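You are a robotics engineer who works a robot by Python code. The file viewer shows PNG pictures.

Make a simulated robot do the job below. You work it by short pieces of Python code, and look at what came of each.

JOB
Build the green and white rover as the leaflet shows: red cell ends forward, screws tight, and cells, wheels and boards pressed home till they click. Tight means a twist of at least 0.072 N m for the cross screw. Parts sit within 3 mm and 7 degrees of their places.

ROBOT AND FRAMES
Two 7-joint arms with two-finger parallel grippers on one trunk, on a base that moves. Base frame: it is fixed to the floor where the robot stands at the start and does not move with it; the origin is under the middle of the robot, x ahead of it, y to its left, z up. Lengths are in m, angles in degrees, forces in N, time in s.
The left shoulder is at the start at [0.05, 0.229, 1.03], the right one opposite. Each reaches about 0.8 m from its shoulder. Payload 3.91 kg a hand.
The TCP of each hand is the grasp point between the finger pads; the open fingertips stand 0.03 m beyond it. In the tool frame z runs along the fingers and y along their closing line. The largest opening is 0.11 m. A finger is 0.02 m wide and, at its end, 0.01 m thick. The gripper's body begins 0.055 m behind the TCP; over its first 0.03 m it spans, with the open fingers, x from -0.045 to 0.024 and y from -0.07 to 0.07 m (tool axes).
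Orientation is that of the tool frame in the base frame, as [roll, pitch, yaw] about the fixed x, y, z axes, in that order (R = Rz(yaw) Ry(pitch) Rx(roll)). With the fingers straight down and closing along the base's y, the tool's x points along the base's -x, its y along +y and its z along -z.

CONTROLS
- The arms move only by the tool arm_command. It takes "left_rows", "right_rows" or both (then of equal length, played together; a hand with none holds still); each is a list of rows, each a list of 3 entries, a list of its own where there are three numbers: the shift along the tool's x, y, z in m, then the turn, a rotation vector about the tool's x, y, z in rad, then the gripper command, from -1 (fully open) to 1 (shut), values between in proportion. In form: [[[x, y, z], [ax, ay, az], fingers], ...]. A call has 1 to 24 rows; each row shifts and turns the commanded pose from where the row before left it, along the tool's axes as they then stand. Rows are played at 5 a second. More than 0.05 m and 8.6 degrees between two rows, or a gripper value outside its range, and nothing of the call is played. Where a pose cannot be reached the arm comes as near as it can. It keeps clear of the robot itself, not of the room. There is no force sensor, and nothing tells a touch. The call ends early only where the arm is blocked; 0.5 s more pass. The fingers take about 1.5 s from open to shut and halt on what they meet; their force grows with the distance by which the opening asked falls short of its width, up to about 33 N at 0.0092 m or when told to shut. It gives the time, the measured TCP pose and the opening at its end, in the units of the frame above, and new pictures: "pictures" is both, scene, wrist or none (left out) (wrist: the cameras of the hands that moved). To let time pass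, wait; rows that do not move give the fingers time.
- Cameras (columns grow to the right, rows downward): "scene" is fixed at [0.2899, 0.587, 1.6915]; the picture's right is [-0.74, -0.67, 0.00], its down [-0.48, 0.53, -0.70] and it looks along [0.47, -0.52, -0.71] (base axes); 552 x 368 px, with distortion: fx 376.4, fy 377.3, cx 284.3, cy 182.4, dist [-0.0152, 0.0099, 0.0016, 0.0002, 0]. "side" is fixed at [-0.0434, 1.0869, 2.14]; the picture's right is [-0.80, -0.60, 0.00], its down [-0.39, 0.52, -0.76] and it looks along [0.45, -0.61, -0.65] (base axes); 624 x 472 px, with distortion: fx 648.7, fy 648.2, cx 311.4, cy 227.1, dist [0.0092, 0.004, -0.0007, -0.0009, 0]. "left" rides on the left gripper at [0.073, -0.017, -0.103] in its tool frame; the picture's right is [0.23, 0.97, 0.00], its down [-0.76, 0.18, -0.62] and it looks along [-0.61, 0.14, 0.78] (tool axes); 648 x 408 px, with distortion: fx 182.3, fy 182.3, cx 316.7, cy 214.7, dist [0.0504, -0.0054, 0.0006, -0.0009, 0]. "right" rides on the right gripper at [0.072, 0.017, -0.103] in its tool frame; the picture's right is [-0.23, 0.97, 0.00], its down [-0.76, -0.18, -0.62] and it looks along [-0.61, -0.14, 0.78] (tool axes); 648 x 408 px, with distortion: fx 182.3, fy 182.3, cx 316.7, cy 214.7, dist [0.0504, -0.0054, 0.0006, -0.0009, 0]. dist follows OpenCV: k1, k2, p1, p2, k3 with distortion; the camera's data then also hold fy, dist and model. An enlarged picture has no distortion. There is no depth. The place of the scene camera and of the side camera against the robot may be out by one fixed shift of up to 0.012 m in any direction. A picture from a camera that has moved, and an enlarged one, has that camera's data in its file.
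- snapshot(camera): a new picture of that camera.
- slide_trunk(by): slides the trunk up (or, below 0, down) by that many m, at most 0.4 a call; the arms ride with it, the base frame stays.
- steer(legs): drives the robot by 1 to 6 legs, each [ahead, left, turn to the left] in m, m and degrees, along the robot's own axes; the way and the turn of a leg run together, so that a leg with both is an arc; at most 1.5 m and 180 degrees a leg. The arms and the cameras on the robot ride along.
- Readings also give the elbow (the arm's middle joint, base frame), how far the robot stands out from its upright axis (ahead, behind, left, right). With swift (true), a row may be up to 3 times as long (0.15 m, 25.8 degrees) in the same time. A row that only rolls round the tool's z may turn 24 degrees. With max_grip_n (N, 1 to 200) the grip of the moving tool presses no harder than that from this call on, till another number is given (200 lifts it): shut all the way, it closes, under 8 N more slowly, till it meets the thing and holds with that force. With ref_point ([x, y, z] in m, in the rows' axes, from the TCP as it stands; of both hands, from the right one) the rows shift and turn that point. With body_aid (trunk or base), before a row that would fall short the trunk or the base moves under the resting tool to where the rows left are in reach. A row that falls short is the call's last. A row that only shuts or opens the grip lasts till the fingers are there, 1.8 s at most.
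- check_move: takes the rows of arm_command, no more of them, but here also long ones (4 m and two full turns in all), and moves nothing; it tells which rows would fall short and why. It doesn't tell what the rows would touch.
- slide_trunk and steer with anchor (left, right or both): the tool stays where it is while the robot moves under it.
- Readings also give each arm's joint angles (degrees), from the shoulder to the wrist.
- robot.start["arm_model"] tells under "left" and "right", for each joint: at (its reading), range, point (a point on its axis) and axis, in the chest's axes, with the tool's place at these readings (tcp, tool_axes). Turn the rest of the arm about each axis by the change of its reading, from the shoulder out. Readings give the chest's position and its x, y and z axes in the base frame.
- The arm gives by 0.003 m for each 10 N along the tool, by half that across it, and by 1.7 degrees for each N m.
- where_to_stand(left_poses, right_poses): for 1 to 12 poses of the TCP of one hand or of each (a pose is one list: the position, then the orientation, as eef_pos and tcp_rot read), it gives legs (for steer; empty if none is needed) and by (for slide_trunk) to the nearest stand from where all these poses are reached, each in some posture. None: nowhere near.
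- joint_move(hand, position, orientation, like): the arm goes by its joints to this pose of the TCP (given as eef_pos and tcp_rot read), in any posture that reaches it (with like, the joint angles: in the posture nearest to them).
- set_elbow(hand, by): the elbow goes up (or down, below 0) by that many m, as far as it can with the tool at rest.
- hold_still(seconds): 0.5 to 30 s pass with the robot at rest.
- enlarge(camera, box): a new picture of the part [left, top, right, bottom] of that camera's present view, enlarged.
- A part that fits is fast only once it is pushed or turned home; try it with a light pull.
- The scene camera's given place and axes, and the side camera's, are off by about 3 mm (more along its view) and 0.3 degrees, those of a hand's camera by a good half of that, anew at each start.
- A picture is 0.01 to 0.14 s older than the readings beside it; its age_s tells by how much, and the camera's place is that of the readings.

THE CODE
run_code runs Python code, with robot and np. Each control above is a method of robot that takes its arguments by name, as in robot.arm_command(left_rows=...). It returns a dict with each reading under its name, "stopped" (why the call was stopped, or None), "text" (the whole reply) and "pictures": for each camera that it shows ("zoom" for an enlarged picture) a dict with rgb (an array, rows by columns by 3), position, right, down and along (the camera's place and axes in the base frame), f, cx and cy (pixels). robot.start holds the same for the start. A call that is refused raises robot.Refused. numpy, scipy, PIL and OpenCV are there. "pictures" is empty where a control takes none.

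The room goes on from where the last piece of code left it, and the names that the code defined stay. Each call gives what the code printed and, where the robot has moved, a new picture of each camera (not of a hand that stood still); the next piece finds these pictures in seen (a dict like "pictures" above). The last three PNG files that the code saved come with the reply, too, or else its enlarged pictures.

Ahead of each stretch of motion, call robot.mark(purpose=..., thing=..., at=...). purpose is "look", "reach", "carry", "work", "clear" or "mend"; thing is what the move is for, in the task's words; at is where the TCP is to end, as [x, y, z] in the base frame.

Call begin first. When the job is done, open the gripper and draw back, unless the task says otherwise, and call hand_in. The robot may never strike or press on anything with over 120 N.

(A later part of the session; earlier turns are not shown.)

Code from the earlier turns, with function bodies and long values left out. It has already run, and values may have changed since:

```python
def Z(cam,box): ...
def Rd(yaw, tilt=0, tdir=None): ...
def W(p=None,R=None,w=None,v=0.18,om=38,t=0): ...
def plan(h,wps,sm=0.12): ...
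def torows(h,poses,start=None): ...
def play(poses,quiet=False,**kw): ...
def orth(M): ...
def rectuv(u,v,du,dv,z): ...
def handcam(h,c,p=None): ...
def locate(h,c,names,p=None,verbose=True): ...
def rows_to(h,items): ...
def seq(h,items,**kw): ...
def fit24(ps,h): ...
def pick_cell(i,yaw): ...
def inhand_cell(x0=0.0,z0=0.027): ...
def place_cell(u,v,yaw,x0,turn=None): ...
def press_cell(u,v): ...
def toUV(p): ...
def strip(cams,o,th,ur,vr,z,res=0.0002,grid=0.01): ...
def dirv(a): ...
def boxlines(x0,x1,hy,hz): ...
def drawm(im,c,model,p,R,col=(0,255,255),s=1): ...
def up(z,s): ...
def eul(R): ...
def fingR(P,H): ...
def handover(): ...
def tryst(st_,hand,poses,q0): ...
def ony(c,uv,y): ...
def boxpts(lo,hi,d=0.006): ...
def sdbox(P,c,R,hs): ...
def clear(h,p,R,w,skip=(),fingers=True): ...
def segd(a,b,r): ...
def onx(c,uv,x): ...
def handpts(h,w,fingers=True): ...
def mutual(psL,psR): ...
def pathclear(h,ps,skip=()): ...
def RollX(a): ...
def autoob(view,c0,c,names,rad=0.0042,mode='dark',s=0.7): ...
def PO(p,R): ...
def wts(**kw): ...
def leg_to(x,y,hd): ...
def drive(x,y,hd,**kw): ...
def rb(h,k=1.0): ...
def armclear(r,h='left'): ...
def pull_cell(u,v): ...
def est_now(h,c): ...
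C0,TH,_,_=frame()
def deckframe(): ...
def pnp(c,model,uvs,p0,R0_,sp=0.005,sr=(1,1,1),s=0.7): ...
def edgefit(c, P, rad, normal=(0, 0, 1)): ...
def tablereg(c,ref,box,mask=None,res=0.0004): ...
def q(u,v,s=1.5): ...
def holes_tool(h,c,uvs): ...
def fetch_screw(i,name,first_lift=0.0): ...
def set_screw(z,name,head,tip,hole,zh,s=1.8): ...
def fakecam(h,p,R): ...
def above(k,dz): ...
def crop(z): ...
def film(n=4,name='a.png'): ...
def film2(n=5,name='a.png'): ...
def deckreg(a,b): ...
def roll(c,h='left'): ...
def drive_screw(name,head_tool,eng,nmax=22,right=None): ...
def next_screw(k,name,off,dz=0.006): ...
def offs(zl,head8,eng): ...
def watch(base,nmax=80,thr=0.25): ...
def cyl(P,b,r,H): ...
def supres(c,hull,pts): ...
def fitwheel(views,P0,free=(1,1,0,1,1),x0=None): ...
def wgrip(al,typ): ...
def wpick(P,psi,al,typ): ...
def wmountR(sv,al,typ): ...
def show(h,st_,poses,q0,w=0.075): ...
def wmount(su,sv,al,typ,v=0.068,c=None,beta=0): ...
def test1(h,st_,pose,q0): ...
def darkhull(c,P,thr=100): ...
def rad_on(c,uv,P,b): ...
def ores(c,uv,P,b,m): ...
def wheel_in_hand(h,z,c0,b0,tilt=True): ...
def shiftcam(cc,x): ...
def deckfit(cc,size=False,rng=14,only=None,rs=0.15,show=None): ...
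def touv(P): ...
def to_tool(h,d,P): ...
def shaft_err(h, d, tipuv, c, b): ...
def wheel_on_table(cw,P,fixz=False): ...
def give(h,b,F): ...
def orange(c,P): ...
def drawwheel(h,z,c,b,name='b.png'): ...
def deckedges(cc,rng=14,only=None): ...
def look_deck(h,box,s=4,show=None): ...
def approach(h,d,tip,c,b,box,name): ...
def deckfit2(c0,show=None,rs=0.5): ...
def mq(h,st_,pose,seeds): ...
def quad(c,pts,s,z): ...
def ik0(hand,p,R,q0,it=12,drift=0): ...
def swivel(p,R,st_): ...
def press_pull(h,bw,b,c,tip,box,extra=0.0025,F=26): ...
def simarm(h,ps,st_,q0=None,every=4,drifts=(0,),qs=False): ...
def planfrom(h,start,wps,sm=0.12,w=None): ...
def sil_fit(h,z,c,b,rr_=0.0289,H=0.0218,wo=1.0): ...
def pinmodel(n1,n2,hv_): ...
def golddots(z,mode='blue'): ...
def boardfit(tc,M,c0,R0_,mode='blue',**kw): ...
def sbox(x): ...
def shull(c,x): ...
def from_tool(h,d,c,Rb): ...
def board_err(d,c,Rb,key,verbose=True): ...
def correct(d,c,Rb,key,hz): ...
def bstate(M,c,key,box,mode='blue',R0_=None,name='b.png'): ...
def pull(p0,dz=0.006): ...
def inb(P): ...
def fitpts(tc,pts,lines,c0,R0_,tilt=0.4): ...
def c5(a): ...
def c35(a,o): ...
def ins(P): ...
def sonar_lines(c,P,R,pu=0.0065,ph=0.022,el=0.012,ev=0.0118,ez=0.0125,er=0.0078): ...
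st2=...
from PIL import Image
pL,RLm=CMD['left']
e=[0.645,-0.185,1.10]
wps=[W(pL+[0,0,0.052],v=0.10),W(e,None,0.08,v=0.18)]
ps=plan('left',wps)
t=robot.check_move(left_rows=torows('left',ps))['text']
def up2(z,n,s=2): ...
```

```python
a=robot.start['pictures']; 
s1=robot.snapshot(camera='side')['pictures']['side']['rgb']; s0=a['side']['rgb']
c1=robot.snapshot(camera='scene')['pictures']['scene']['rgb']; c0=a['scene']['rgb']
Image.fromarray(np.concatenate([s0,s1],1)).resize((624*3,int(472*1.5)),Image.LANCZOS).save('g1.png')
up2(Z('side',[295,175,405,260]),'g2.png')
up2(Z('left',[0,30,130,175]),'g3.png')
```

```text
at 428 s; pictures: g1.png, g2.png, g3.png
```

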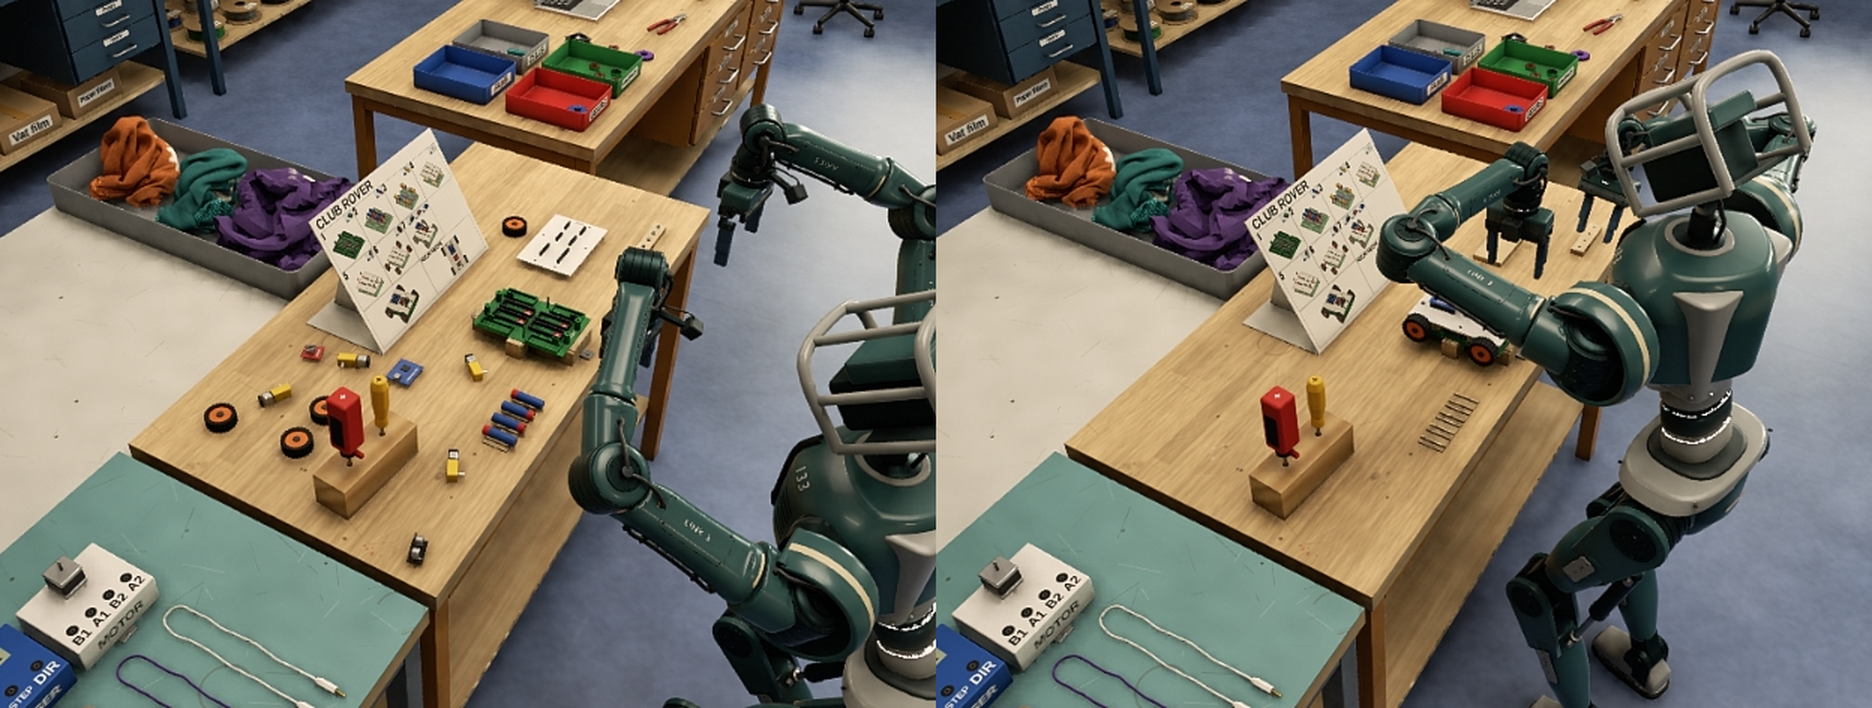

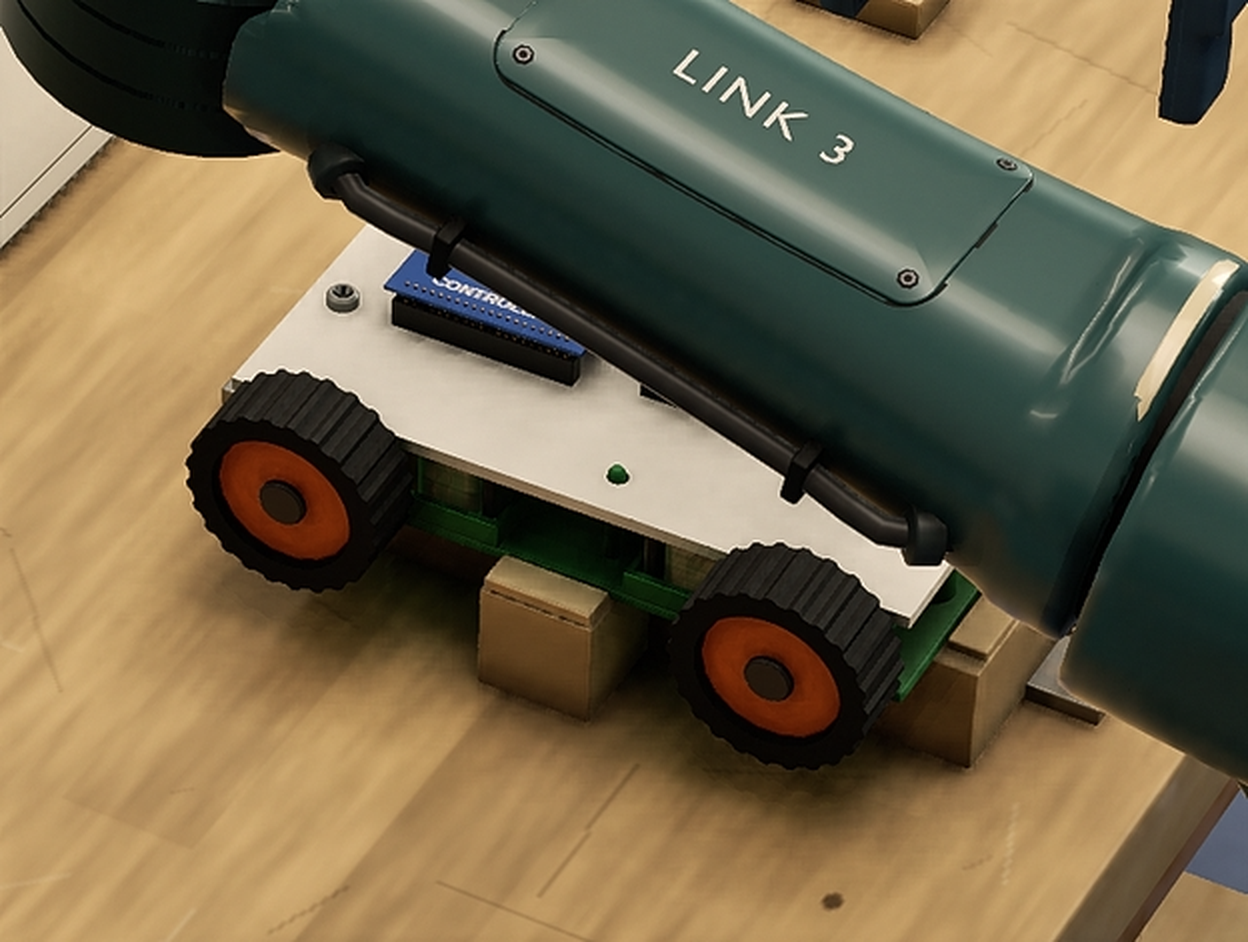

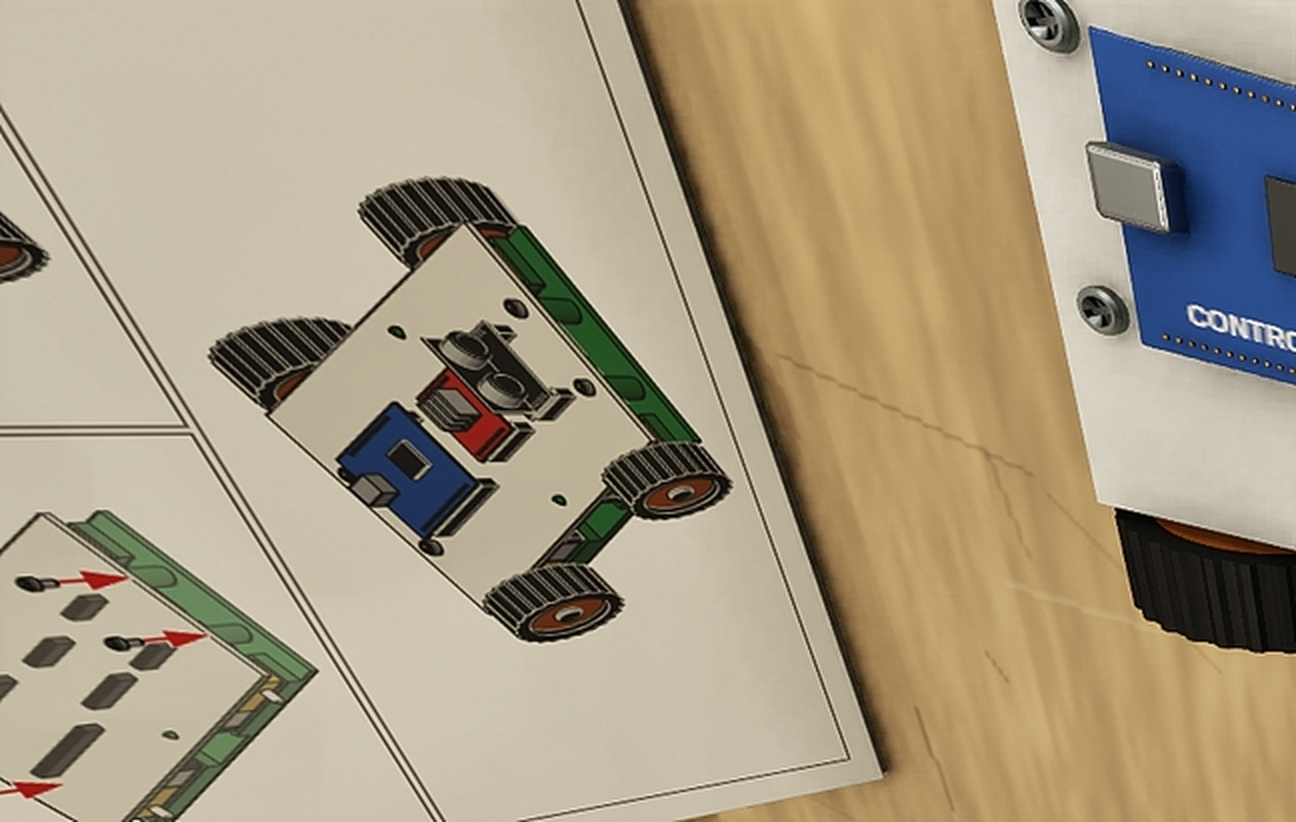

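```python
up2(Z('left',[35,105,95,150]),'h1.png')
up2(Z('scene',[245,125,285,160]),'h2.png')
up2(Z('scene',[295,140,375,200]),'h3.png')
```

```text
at 428 s; pictures: h1.png, h2.png, h3.png
```

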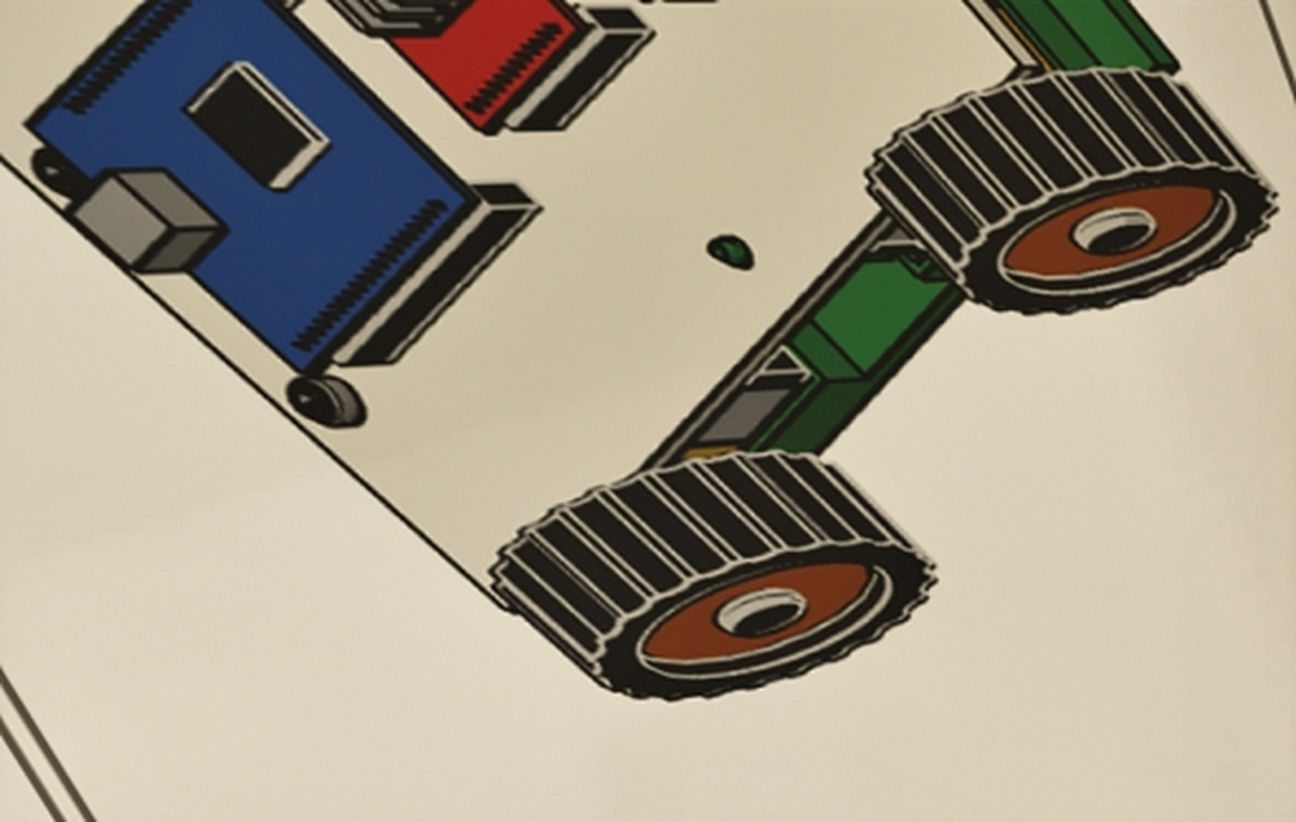

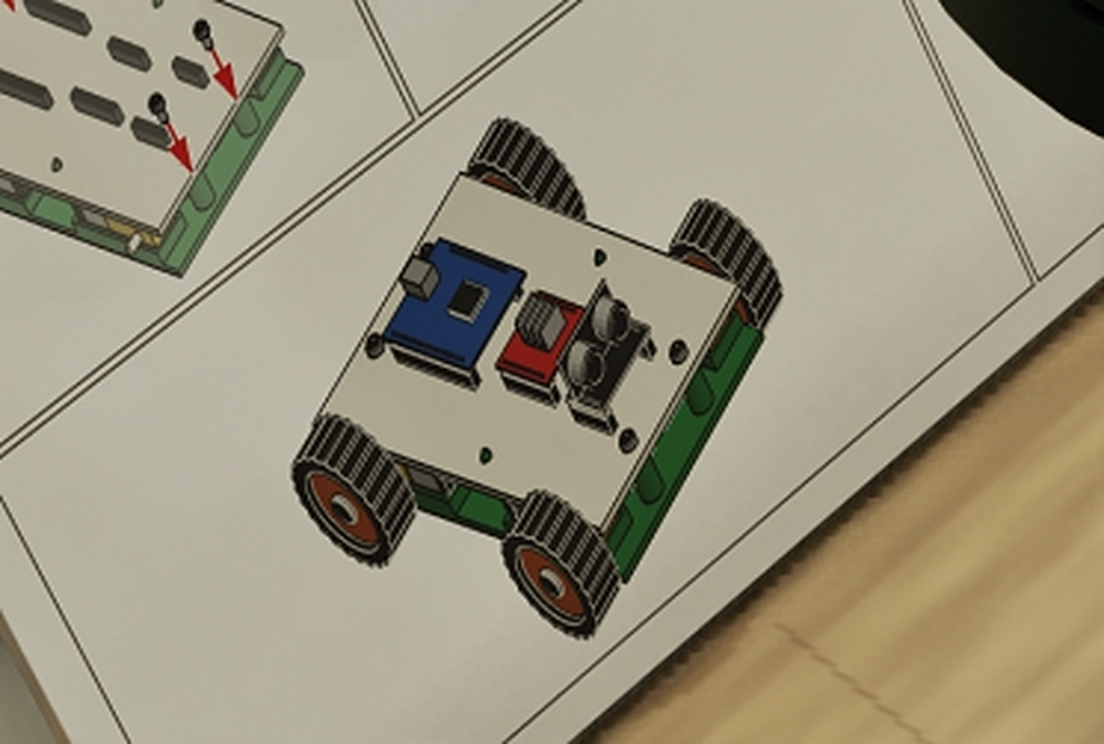

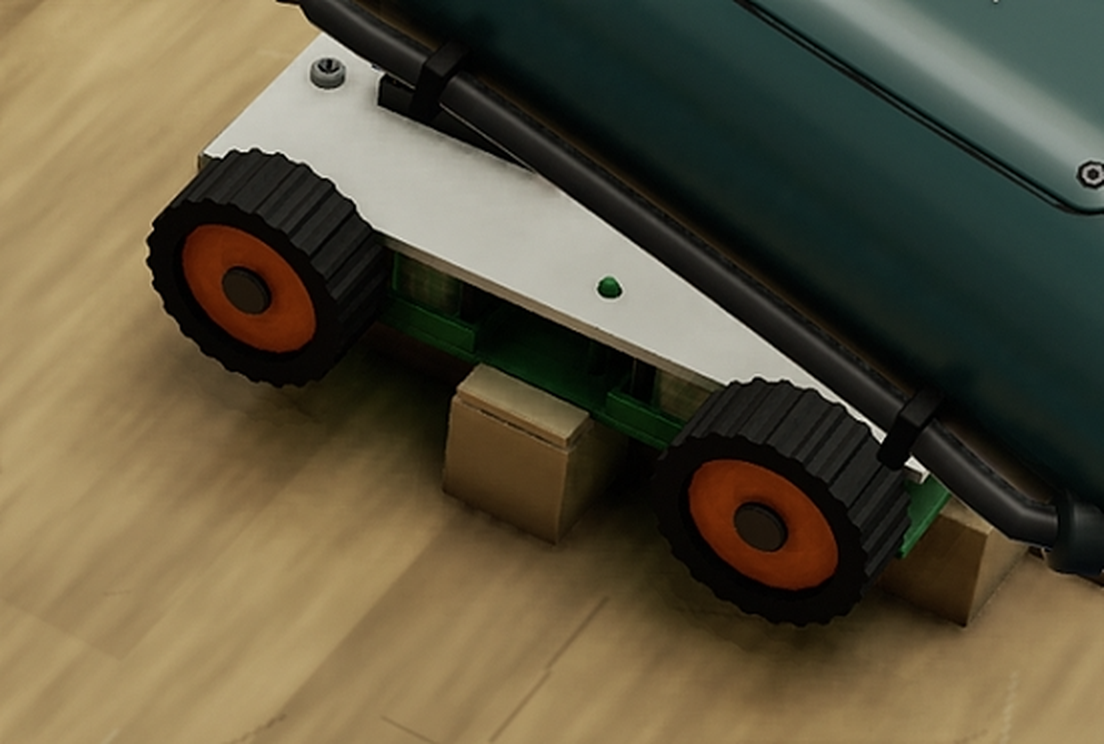

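Request:
hand_in()

```text
Handed in.
```

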